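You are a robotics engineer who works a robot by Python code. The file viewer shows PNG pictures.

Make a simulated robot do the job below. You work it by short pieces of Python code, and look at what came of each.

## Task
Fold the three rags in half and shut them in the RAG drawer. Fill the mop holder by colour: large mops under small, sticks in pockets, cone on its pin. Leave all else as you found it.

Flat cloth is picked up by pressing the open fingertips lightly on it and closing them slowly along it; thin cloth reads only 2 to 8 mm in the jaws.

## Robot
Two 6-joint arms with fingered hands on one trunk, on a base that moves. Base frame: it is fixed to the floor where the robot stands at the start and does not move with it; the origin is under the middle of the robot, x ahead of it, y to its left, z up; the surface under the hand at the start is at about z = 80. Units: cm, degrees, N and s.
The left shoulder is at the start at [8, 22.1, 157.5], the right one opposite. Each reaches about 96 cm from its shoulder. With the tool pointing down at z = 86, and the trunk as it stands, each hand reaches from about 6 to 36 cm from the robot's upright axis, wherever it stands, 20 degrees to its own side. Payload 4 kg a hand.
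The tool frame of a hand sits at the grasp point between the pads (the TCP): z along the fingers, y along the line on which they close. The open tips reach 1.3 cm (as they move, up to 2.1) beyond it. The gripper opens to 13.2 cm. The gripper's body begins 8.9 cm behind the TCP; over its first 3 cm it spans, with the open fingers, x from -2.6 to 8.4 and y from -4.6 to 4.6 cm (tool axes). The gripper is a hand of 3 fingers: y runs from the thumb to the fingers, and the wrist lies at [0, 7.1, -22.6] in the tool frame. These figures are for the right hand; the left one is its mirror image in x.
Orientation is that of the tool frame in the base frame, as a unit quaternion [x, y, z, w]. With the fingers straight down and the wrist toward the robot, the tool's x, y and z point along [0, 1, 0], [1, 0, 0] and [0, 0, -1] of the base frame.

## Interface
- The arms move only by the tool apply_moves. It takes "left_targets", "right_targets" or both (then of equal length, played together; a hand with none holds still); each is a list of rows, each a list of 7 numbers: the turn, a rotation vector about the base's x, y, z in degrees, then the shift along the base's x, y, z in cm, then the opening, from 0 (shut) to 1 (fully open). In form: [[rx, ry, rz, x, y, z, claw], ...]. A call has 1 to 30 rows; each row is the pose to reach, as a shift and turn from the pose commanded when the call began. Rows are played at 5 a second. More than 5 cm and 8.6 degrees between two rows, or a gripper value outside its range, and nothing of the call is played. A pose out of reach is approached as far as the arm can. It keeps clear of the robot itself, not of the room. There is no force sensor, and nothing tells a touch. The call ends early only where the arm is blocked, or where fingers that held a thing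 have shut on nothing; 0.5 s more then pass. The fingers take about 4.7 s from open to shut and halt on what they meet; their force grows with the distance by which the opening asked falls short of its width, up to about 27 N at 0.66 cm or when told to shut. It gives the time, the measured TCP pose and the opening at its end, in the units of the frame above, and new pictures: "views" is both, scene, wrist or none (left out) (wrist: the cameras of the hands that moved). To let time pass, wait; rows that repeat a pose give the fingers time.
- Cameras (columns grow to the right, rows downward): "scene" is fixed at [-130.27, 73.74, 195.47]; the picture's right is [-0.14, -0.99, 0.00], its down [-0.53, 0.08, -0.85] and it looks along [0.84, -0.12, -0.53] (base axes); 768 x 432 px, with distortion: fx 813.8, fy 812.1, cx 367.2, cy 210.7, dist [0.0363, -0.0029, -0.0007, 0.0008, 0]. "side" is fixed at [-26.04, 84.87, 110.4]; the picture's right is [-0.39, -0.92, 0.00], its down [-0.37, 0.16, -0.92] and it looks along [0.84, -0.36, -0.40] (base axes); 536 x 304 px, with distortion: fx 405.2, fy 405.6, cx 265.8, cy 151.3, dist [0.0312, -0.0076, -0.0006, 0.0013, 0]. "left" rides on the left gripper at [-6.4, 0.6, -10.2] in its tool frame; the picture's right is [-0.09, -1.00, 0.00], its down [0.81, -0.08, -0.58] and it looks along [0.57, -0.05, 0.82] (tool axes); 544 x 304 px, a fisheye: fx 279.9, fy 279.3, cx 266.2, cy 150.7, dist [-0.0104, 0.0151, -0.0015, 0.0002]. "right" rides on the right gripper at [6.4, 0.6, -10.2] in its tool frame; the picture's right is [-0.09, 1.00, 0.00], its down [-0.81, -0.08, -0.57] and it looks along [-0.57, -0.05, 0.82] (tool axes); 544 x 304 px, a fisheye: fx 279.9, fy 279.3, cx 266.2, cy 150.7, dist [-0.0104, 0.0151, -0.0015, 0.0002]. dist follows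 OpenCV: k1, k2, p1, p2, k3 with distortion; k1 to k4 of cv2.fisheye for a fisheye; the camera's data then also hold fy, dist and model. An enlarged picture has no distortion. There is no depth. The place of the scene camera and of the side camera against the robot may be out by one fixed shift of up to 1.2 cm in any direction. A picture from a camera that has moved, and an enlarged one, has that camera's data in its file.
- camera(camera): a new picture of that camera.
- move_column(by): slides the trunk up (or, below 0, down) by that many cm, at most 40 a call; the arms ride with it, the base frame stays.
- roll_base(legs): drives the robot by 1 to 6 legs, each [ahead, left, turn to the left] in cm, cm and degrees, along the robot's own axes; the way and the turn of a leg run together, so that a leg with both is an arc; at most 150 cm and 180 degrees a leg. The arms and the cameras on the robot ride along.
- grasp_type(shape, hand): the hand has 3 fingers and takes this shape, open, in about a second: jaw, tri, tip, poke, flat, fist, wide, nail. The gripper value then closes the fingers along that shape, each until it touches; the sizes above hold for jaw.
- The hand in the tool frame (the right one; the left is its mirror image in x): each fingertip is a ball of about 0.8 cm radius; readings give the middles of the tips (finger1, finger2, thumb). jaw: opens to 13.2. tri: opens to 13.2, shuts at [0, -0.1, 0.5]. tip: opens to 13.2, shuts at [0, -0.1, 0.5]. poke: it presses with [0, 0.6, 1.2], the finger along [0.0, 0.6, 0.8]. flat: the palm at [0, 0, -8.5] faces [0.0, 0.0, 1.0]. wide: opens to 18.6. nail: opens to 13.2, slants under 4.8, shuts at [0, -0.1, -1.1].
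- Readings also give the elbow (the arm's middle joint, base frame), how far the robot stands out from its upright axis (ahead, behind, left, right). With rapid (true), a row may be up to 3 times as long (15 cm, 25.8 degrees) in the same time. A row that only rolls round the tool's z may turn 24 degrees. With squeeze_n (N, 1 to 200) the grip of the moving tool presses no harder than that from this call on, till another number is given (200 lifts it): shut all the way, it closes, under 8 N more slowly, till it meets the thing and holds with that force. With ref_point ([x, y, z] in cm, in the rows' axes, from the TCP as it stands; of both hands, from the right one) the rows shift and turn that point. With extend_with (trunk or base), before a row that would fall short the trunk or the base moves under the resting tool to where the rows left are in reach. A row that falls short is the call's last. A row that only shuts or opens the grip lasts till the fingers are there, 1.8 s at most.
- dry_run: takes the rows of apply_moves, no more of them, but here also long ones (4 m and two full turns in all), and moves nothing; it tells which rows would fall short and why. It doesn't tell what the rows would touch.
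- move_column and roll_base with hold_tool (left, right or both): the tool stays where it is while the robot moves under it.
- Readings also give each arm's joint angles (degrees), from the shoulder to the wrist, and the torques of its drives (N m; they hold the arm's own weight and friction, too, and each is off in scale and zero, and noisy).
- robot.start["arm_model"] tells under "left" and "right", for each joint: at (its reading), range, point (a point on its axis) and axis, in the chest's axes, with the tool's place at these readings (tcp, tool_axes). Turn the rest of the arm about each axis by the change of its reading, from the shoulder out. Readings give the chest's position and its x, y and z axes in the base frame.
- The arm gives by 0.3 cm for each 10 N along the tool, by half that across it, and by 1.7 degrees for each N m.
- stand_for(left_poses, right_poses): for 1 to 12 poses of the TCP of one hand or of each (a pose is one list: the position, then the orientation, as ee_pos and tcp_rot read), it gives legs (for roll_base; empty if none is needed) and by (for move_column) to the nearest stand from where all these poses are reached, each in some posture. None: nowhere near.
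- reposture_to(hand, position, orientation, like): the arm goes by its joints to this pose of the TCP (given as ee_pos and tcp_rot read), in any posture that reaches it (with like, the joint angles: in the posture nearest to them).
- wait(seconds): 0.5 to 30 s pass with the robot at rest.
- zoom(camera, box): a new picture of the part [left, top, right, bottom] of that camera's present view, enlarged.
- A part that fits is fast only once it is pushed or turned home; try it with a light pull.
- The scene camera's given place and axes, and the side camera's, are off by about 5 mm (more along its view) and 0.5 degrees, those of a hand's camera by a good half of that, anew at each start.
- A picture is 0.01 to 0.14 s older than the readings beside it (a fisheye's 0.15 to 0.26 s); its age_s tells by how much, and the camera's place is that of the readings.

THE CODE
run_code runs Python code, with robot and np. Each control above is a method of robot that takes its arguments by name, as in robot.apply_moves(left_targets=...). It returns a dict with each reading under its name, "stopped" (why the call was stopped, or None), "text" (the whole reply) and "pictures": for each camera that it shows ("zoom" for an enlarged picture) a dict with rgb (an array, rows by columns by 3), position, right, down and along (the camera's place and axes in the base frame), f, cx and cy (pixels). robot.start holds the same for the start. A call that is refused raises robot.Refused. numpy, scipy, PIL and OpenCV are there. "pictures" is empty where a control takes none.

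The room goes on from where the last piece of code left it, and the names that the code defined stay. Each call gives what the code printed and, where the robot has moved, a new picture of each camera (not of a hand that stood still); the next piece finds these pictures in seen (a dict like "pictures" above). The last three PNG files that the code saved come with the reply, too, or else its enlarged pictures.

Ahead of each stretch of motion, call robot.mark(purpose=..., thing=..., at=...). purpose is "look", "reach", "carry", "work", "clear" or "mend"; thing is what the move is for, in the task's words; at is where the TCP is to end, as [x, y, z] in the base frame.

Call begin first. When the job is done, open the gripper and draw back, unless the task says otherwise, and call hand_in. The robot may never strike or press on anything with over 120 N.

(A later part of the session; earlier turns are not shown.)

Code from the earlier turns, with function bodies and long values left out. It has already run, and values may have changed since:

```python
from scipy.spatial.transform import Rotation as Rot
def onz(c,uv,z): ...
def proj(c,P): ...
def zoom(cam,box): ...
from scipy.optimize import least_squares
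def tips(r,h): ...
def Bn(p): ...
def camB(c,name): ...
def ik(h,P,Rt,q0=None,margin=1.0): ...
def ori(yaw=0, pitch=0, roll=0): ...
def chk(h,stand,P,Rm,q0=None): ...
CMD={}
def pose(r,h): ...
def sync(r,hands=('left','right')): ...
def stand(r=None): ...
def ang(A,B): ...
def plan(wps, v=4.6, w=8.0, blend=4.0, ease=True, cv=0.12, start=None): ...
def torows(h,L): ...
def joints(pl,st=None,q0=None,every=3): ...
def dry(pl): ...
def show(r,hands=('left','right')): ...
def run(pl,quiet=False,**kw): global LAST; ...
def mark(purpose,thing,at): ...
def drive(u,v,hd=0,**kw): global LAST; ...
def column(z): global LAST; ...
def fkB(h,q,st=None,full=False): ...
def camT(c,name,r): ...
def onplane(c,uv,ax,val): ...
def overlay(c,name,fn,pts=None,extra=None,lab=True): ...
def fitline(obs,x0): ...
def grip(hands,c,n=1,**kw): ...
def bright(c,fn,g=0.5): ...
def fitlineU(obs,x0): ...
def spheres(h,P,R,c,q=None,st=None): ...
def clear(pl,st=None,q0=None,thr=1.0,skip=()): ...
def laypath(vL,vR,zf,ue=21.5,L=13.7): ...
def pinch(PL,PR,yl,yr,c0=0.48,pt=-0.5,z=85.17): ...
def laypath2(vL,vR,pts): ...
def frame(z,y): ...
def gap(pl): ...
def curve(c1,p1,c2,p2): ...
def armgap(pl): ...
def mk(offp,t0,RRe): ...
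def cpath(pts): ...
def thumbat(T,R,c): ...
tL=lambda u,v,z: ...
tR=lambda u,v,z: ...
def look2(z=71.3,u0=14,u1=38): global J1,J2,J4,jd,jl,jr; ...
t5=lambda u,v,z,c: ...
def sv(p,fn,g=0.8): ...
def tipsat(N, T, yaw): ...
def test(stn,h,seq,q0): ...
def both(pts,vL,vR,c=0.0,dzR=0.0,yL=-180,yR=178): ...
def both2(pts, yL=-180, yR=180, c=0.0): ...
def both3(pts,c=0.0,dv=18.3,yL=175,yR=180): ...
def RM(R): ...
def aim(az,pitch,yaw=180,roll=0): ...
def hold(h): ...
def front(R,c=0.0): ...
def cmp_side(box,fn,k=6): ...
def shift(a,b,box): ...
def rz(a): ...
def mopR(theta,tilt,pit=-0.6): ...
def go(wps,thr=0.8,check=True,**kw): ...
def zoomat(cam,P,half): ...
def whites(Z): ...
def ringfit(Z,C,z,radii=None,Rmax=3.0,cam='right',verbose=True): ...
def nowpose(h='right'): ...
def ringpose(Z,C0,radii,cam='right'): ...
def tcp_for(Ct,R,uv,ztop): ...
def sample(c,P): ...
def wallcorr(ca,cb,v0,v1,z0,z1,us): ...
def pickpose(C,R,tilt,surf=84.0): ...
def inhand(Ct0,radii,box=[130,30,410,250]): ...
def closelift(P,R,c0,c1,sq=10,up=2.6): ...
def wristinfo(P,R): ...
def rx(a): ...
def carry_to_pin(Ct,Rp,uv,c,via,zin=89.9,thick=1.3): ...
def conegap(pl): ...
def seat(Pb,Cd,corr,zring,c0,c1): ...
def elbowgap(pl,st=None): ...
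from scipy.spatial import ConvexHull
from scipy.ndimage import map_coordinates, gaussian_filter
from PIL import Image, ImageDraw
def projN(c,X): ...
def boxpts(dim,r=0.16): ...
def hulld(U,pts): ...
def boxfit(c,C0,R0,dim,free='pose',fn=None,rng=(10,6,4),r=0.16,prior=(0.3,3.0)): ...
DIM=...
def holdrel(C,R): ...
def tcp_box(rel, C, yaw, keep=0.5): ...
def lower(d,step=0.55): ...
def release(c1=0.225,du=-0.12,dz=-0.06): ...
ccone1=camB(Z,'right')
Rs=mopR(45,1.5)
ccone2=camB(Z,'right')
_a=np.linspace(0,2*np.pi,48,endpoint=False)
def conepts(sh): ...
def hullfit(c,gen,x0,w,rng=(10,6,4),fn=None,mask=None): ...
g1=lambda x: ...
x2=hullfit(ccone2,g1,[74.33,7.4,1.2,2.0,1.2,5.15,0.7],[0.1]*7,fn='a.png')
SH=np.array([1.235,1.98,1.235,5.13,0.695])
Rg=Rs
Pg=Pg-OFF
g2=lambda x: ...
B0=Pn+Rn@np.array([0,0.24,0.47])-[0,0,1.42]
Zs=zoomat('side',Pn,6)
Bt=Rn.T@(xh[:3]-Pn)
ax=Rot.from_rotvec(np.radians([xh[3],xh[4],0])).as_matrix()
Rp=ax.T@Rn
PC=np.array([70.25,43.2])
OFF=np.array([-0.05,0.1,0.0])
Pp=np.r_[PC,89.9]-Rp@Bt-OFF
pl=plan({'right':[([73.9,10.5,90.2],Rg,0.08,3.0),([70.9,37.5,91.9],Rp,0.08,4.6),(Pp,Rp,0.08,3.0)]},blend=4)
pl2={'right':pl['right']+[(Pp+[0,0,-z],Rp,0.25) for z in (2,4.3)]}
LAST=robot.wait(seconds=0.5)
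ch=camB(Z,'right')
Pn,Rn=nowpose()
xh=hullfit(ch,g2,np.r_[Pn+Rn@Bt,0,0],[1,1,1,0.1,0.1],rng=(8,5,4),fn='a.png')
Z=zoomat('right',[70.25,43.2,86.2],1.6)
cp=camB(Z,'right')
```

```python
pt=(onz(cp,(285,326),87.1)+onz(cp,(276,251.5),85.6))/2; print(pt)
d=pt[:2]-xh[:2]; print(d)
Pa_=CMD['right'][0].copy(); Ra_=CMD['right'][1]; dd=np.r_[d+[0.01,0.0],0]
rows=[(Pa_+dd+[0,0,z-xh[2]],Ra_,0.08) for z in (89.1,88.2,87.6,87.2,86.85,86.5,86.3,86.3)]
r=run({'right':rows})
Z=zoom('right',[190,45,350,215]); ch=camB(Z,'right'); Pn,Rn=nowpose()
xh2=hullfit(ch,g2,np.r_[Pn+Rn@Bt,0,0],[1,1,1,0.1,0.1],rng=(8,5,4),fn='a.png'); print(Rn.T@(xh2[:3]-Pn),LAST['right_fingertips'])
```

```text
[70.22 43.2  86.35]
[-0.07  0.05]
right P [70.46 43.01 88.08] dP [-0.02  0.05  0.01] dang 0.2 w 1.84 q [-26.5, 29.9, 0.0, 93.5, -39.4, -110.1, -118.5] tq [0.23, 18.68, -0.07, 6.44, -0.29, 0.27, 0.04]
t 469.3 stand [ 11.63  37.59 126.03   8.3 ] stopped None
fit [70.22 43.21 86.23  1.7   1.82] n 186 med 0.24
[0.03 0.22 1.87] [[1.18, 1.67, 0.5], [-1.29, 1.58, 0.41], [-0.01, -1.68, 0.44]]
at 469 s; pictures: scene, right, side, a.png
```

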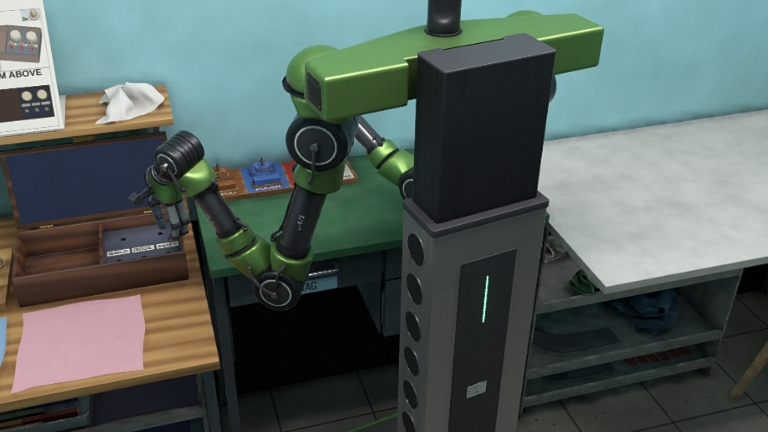

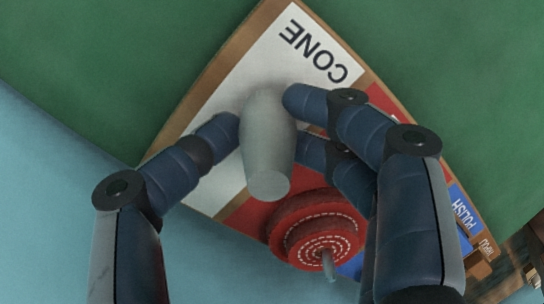

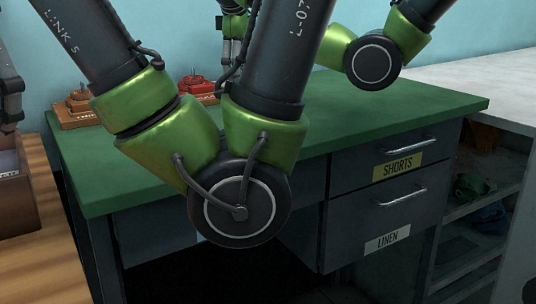

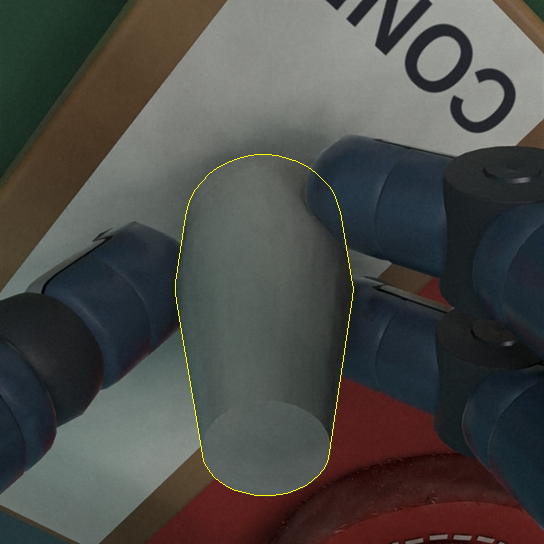

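```python
Bt2=Rn.T@(xh2[:3]-Pn); Rc=Rot.from_rotvec(np.radians([-0.8*xh2[3],-0.8*xh2[4],0])).as_matrix()
Pa_=CMD['right'][0].copy(); Ra_=CMD['right'][1]; Rb_=Rc@Ra_
Pb_=Pa_+Rn@Bt2-Rc@Rn@Bt2+[0,0,85.63-xh2[2]]
Rm_=Rot.from_rotvec(np.radians([-0.4*xh2[3],-0.4*xh2[4],0])).as_matrix()@Ra_
print(Pa_,Pb_)
rows=[((Pa_+Pb_)/2,Rm_,0.08),(Pb_,Rb_,0.08),(Pb_,Rb_,0.08)]
joints({'right':rows})
r=run({'right':rows})
Z=zoom('right',[190,45,350,215]); ch=camB(Z,'right'); Pn,Rn=nowpose()
xh3=hullfit(ch,g2,np.r_[Pn+Rn@Bt2,0,0],[1,1,1,0.1,0.1],rng=(10,5,4),fn='a.png'); print(Rn.T@(xh3[:3]-Pn),LAST['right_fingertips'])
if xh3[2]<85.8 and np.hypot(xh3[3],xh3[4])<4:
    mark('clear','cone',Pb_+[0,0,5])
    r=run({'right':[(Pb_,Rb_,c_) for c_ in (0.15,0.2,0.25,0.28,0.28)]})
    Z=zoom('right',[190,45,350,215]); ch=camB(Z,'right'); sv(Z,'c.png',0.9)
    xh4=hullfit(ch,g2,np.r_[70.22,43.2,85.6,0,0],[1,1,1,0.1,0.1],rng=(10,5,4),fn='b.png')
```

```text
[70.48 42.96 88.07] [70.43 43.   87.48]
right 3 rows maxerr 0.00 maxstep 1 min [ -27.   29.   93.  -41. -109. -118.] max [ -27.   30.   93.  -40. -109. -118.] end [ -27.   29.   93.  -41. -109. -118.]
right P [70.43 43.06 87.55] dP [-0.01  0.06  0.07] dang 0.3 w 1.86 q [-27.5, 29.1, 0.0, 93.3, -41.6, -108.8, -117.9] tq [-0.55, 17.97, -0.09, 6.43, -0.47, 0.26, 0.01]
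t 470.1 stand [ 11.63  37.59 126.03   8.3 ] stopped None
fit [70.23 43.23 85.68  0.2   0.28] n 190 med 0.25
[0.03 0.24 1.87] [[1.18, 1.67, 0.5], [-1.17, 1.62, 0.5], [-0.01, -1.68, 0.44]]
right P [70.43 43.05 87.54] dP [-0.01  0.05  0.06] dang 0.3 w 3.77 q [-27.5, 29.1, 0.0, 93.3, -41.6, -108.8, -117.9] tq [-0.16, 18.49, -0.08, 6.65, -0.39, 0.18, 0.0]
t 471.9 stand [ 11.63  37.59 126.03   8.3 ] stopped None
fit [70.21 43.17 85.53 -0.04 -0.2 ] n 215 med 0.25
at 472 s; pictures: scene, right, side, a.png, c.png, b.png
```

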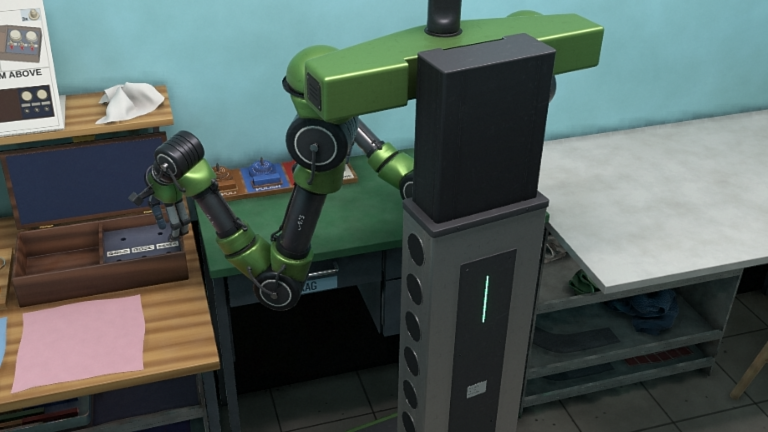

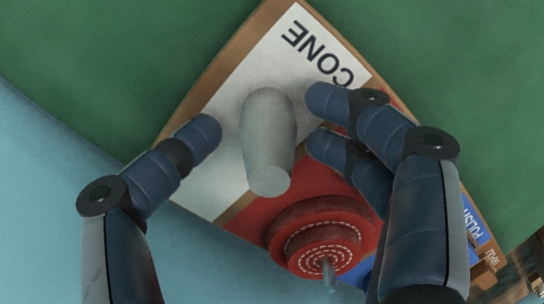

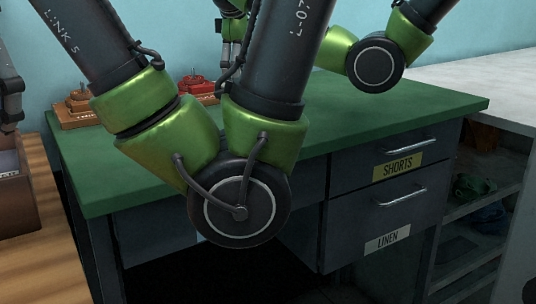

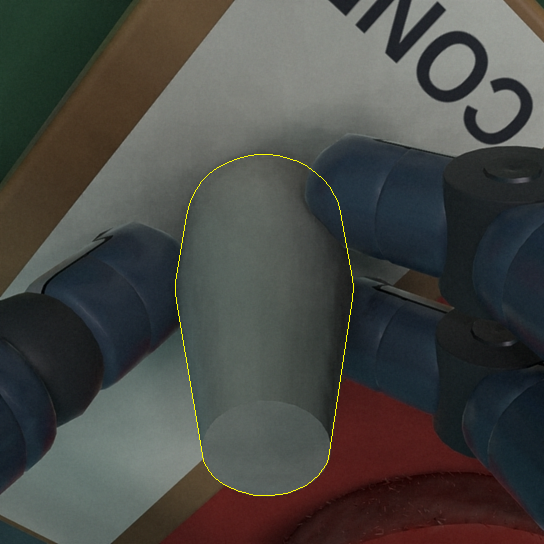

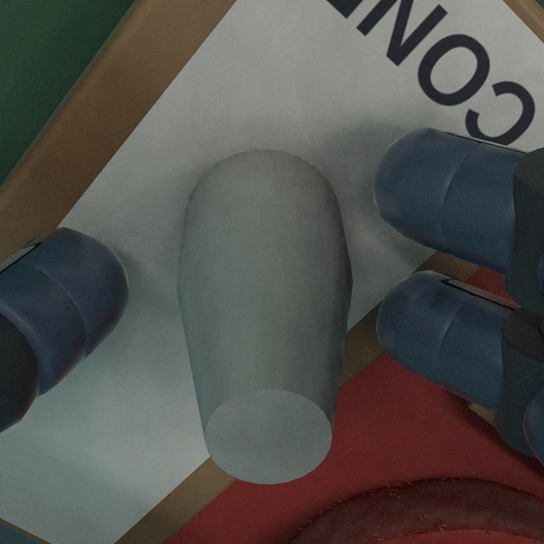

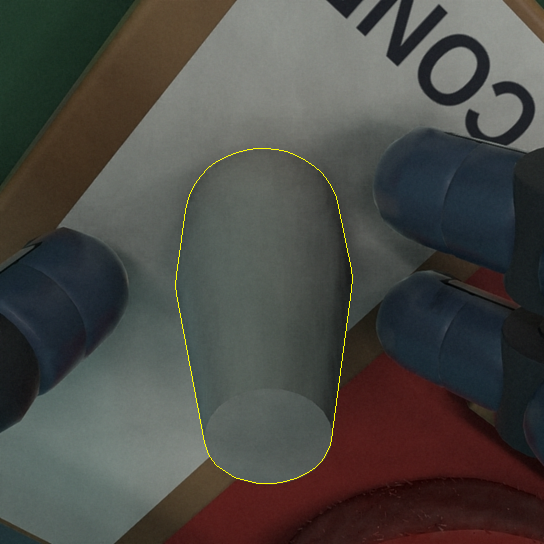

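```python
CONE=np.array([70.21,43.17])
def conegap2(pl):
    m=(99,)
    for i,p in enumerate(pl['right']):
        sp=spheres('right',p[0]+OFF,p[1],p[2]); pts=list(sp)
        for a_,b_ in zip(sp[:11],sp[1:12]):
            if a_[0]!='root': pts.append((a_[0]+'+',(a_[1]+b_[1])/2,(a_[2]+b_[2])/2))
        for nm,c_,r_ in pts:
            zz=np.clip(c_[2],85.55,90.7); rc_=np.interp(zz,[85.55,87.55,90.7],[1.24,1.24,0.7]); dr=max(0,np.linalg.norm(c_[:2]-CONE)-rc_)
            m=min(m,(round(np.hypot(dr,c_[2]-zz)-r_,2),nm,i))
    print('cone gap',m)
Pa_=CMD['right'][0].copy(); Ra_=CMD['right'][1]
def pitched(th,p): return Rot.from_euler('y',-p,degrees=True).as_matrix()@mopR(th,0)
Pe=np.array([66,29,101.0])
plR=plan({'right':[(Pa_+[0,0,2.6],Rot.from_euler('z',4,degrees=True).as_matrix()@Ra_,0.33,1.8),(Pa_+[0,0,6.0],pitched(32,5),0.42,2.4),([68.5,37,97],pitched(22,12),0.65,4.0),(Pe,pitched(15,20),0.9,4.0)]},blend=1.5)
clear(plR,thr=1.5); joints(plR); elbowgap(plR); conegap2(plR); print([np.round(p[0],1) for p in plR['right']])
n=len(plR['right']); cl0=CMD['left'][2]
plR['left']=[[CMD['left'][0],CMD['left'][1],cl0+(0.9-cl0)*(i+1)/n] for i in range(n)]
clear({'left':plR['left']},thr=4.0)
print(dry(plR)); print(CMD['left'][0],Bn(np.array(LAST['left_ee_pos'])))
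```

```text
right near: {('elbow', 'top'): (0.0, 8)}
right 9 rows maxerr 0.00 maxstep 9 min [ -28.   16.   94.  -41. -109. -159.] max [ -17.   31.  138.  -31.  -99. -120.] end [ -17.   16.  138.  -31.  -99. -159.]
elbow gap (1.7, 8, (np.float64(35.3), np.float64(22.9), np.float64(91.0)))
cone gap (np.float64(0.86), 'tip', 0)
[array([70.4, 43. , 88.4]), array([70.4, 43. , 90.2]), array([70.4, 43. , 92.4]), array([69.9, 41.5, 94.4]), array([69. , 38.5, 96.1]), array([68. , 35.4, 97.8]), array([67. , 32.2, 99.4]), array([ 66.3,  30. , 100.5]), array([ 66.,  29., 101.])]
left near: {}
every row is in reach
left fingertips at the last pose, as now bent (base frame): [[20.3, 95.2, 95.2], [21.8, 93.3, 95.2], [25.1, 97.4, 95.7]]
right fingertips at the last pose, as now bent (base frame): [[58.2, 38.3, 99.6], [58.4, 40.6, 99.8], [63.3, 38.8, 101.6]]
None
[37.88 90.79 96.08] [37.82 90.95 96.01]
at 472 s; pictures: scene, side
```

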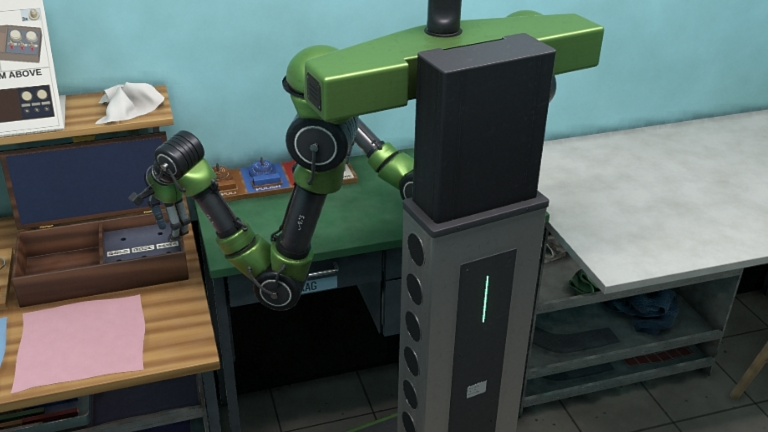

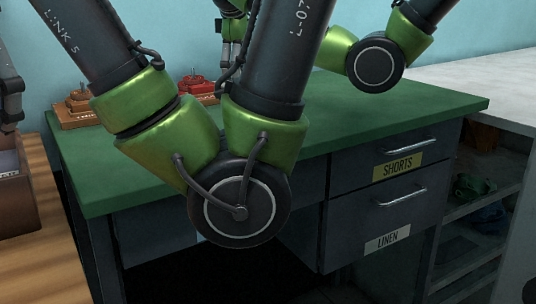

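```python
Pe=np.array([66,28,102.0])
plR=plan({'right':[(Pa_+[0,0,2.6],Rot.from_euler('z',4,degrees=True).as_matrix()@Ra_,0.33,1.8),(Pa_+[0,0,6.0],pitched(32,5),0.42,2.4),([68.5,37,97],pitched(22,11),0.65,4.0),(Pe,pitched(15,17),0.9,4.0)]},blend=1.5)
joints(plR); elbowgap(plR); conegap2(plR)
n=len(plR['right'])
plR['left']=[[CMD['left'][0],CMD['left'][1],cl0+(0.9-cl0)*(i+1)/n] for i in range(n)]
mark('clear','cone',Pe)
r=run(plR); LAST=robot.wait(seconds=1.5)
print(LAST['right_width'],LAST['left_width'])
Z=zoomat('right',[71.5,56,86.5],20); sv(Z,'a.png',0.8)
Zs=zoomat('scene',[71,60,87],24); sv(Zs,'b.png',0.8)
Zs=zoomat('side',[71,58,87],24); sv(Zs,'c.png',0.8)
```

```text
right 9 rows maxerr 0.00 maxstep 9 min [ -28.   19.   94.  -41. -109. -161.] max [ -15.   30.  137.  -29. -103. -120.] end [ -15.   19.  137.  -29. -104. -161.]
elbow gap (2.49, 8, (np.float64(37.3), np.float64(23.1), np.float64(91.8)))
cone gap (np.float64(0.87), 'tip', 0)
right P [ 65.99  28.05 102.09] dP [-0.01  0.05  0.09] dang 0.3 w 11.89 q [-14.7, 19.3, 0.0, 137.8, -29.3, -104.6, -161.7] tq [-0.6, 13.72, -0.03, 3.94, -0.19, 0.59, -0.04]
left P [37.83 90.95 96.01] dP [-0.05  0.16 -0.07] dang 0.1 w 11.89 q [53.7, 9.8, 0.0, 142.1, 24.6, -111.2, 163.5] tq [0.66, 10.27, 0.62, 3.04, 0.18, 0.53, 0.03]
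t 474.3 stand [ 11.63  37.59 126.03   8.3 ] stopped None
11.94 11.94
at 476 s; pictures: scene, right, left, side, a.png, b.png, c.png
```

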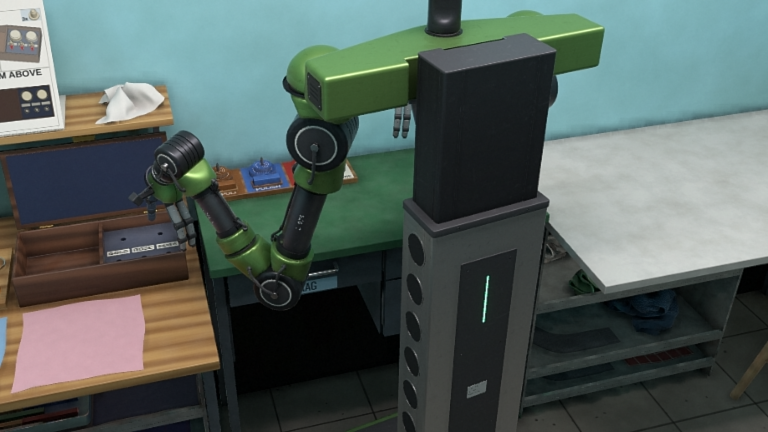

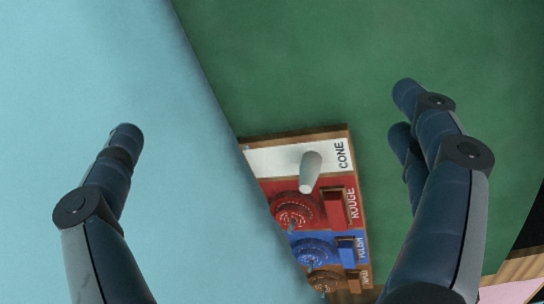

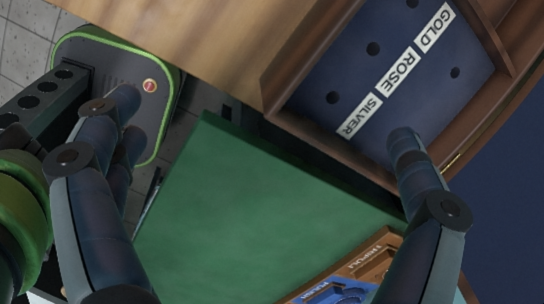

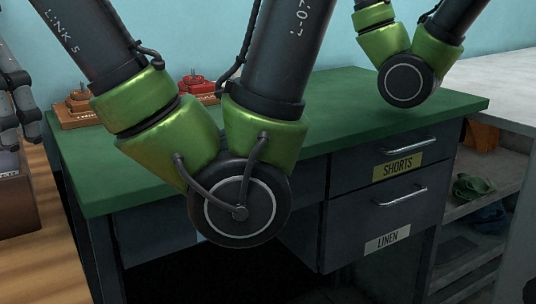

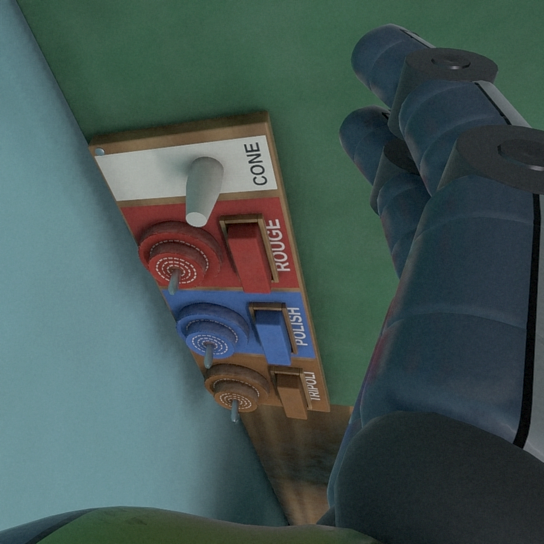

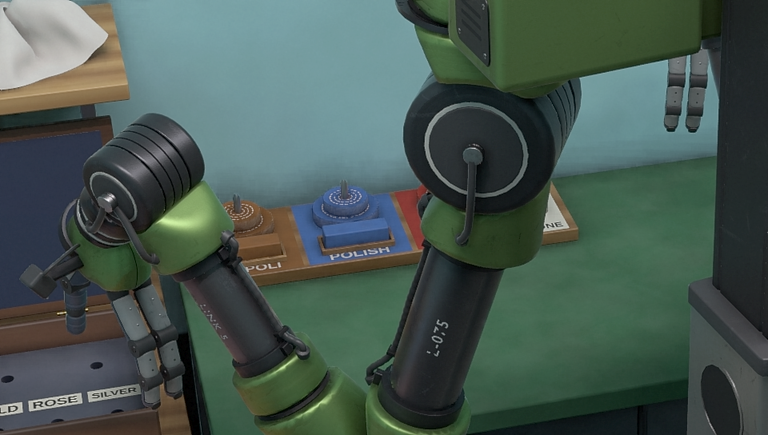

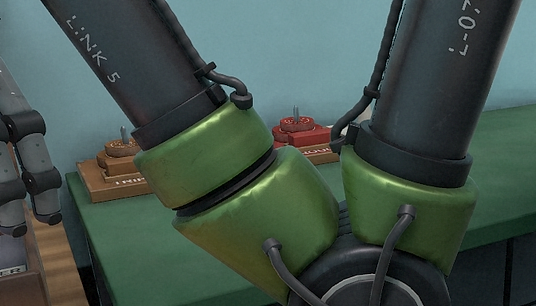

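```python
for nm,C_ in (('red',[68.74,52.05,86.66]),('blue',[68.85,63.82,86.66]),('brown',[68.98,75.6,86.66])):
    Z=zoomat('right',C_,5.0); c_=camB(Z,'right')
    try: boxfit(c_,np.array(C_),rz(-0.6),DIM,rng=(6,4),prior=(0.15,1.5))
    except Exception as e: print(nm,e)
Z=zoomat('right',[70.2,43.2,88],4.5); c_=camB(Z,'right'); hullfit(c_,g2,np.r_[70.22,43.2,85.55,0,0],[3,3,3,0.2,0.2],rng=(8,4))
Z=zoom('right',[262,175,382,300]); sv(Z,'a.png',0.7)
s0=robot.start['pictures']['scene']['rgb']; s1=robot.camera(camera='scene')['pictures']['scene']['rgb']
Image.fromarray(np.vstack([s0,s1])).save('b.png')
s0=robot.start['pictures']['side']['rgb']; s1=robot.camera(camera='side')['pictures']['side']['rgb']
Image.fromarray(np.vstack([s0,s1])).save('c.png')
```

```text
box C [68.92 52.33 86.4 ] rot [ 1.3  0.3 -0.6] dim [2.27 6.89 2.18] n 194 med 0.24
box C [68.93 63.76 86.77] rot [-1.8 -0.2 -1.2] dim [2.27 6.89 2.18] n 165 med 0.32
box C [69.13 75.85 86.46] rot [ 1.3 -0.3 -0.1] dim [2.27 6.89 2.18] n 119 med 0.24
fit [70.23 42.92 85.81  0.47 -0.45] n 180 med 0.22
at 476 s; pictures: a.png, b.png, c.png
```

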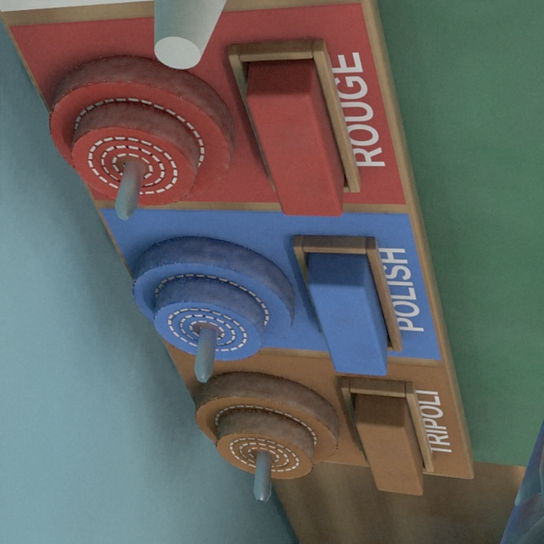

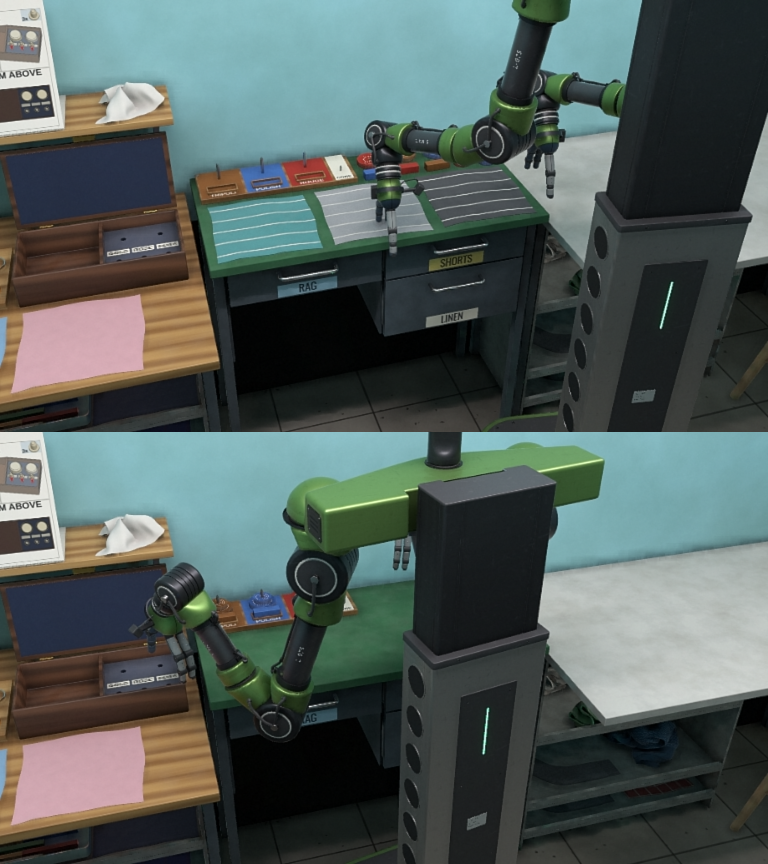

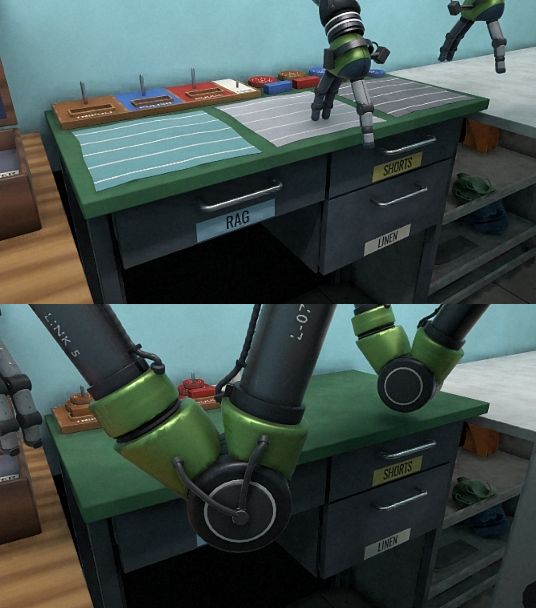

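Request:
hand_in()

```text
Handed in.
```

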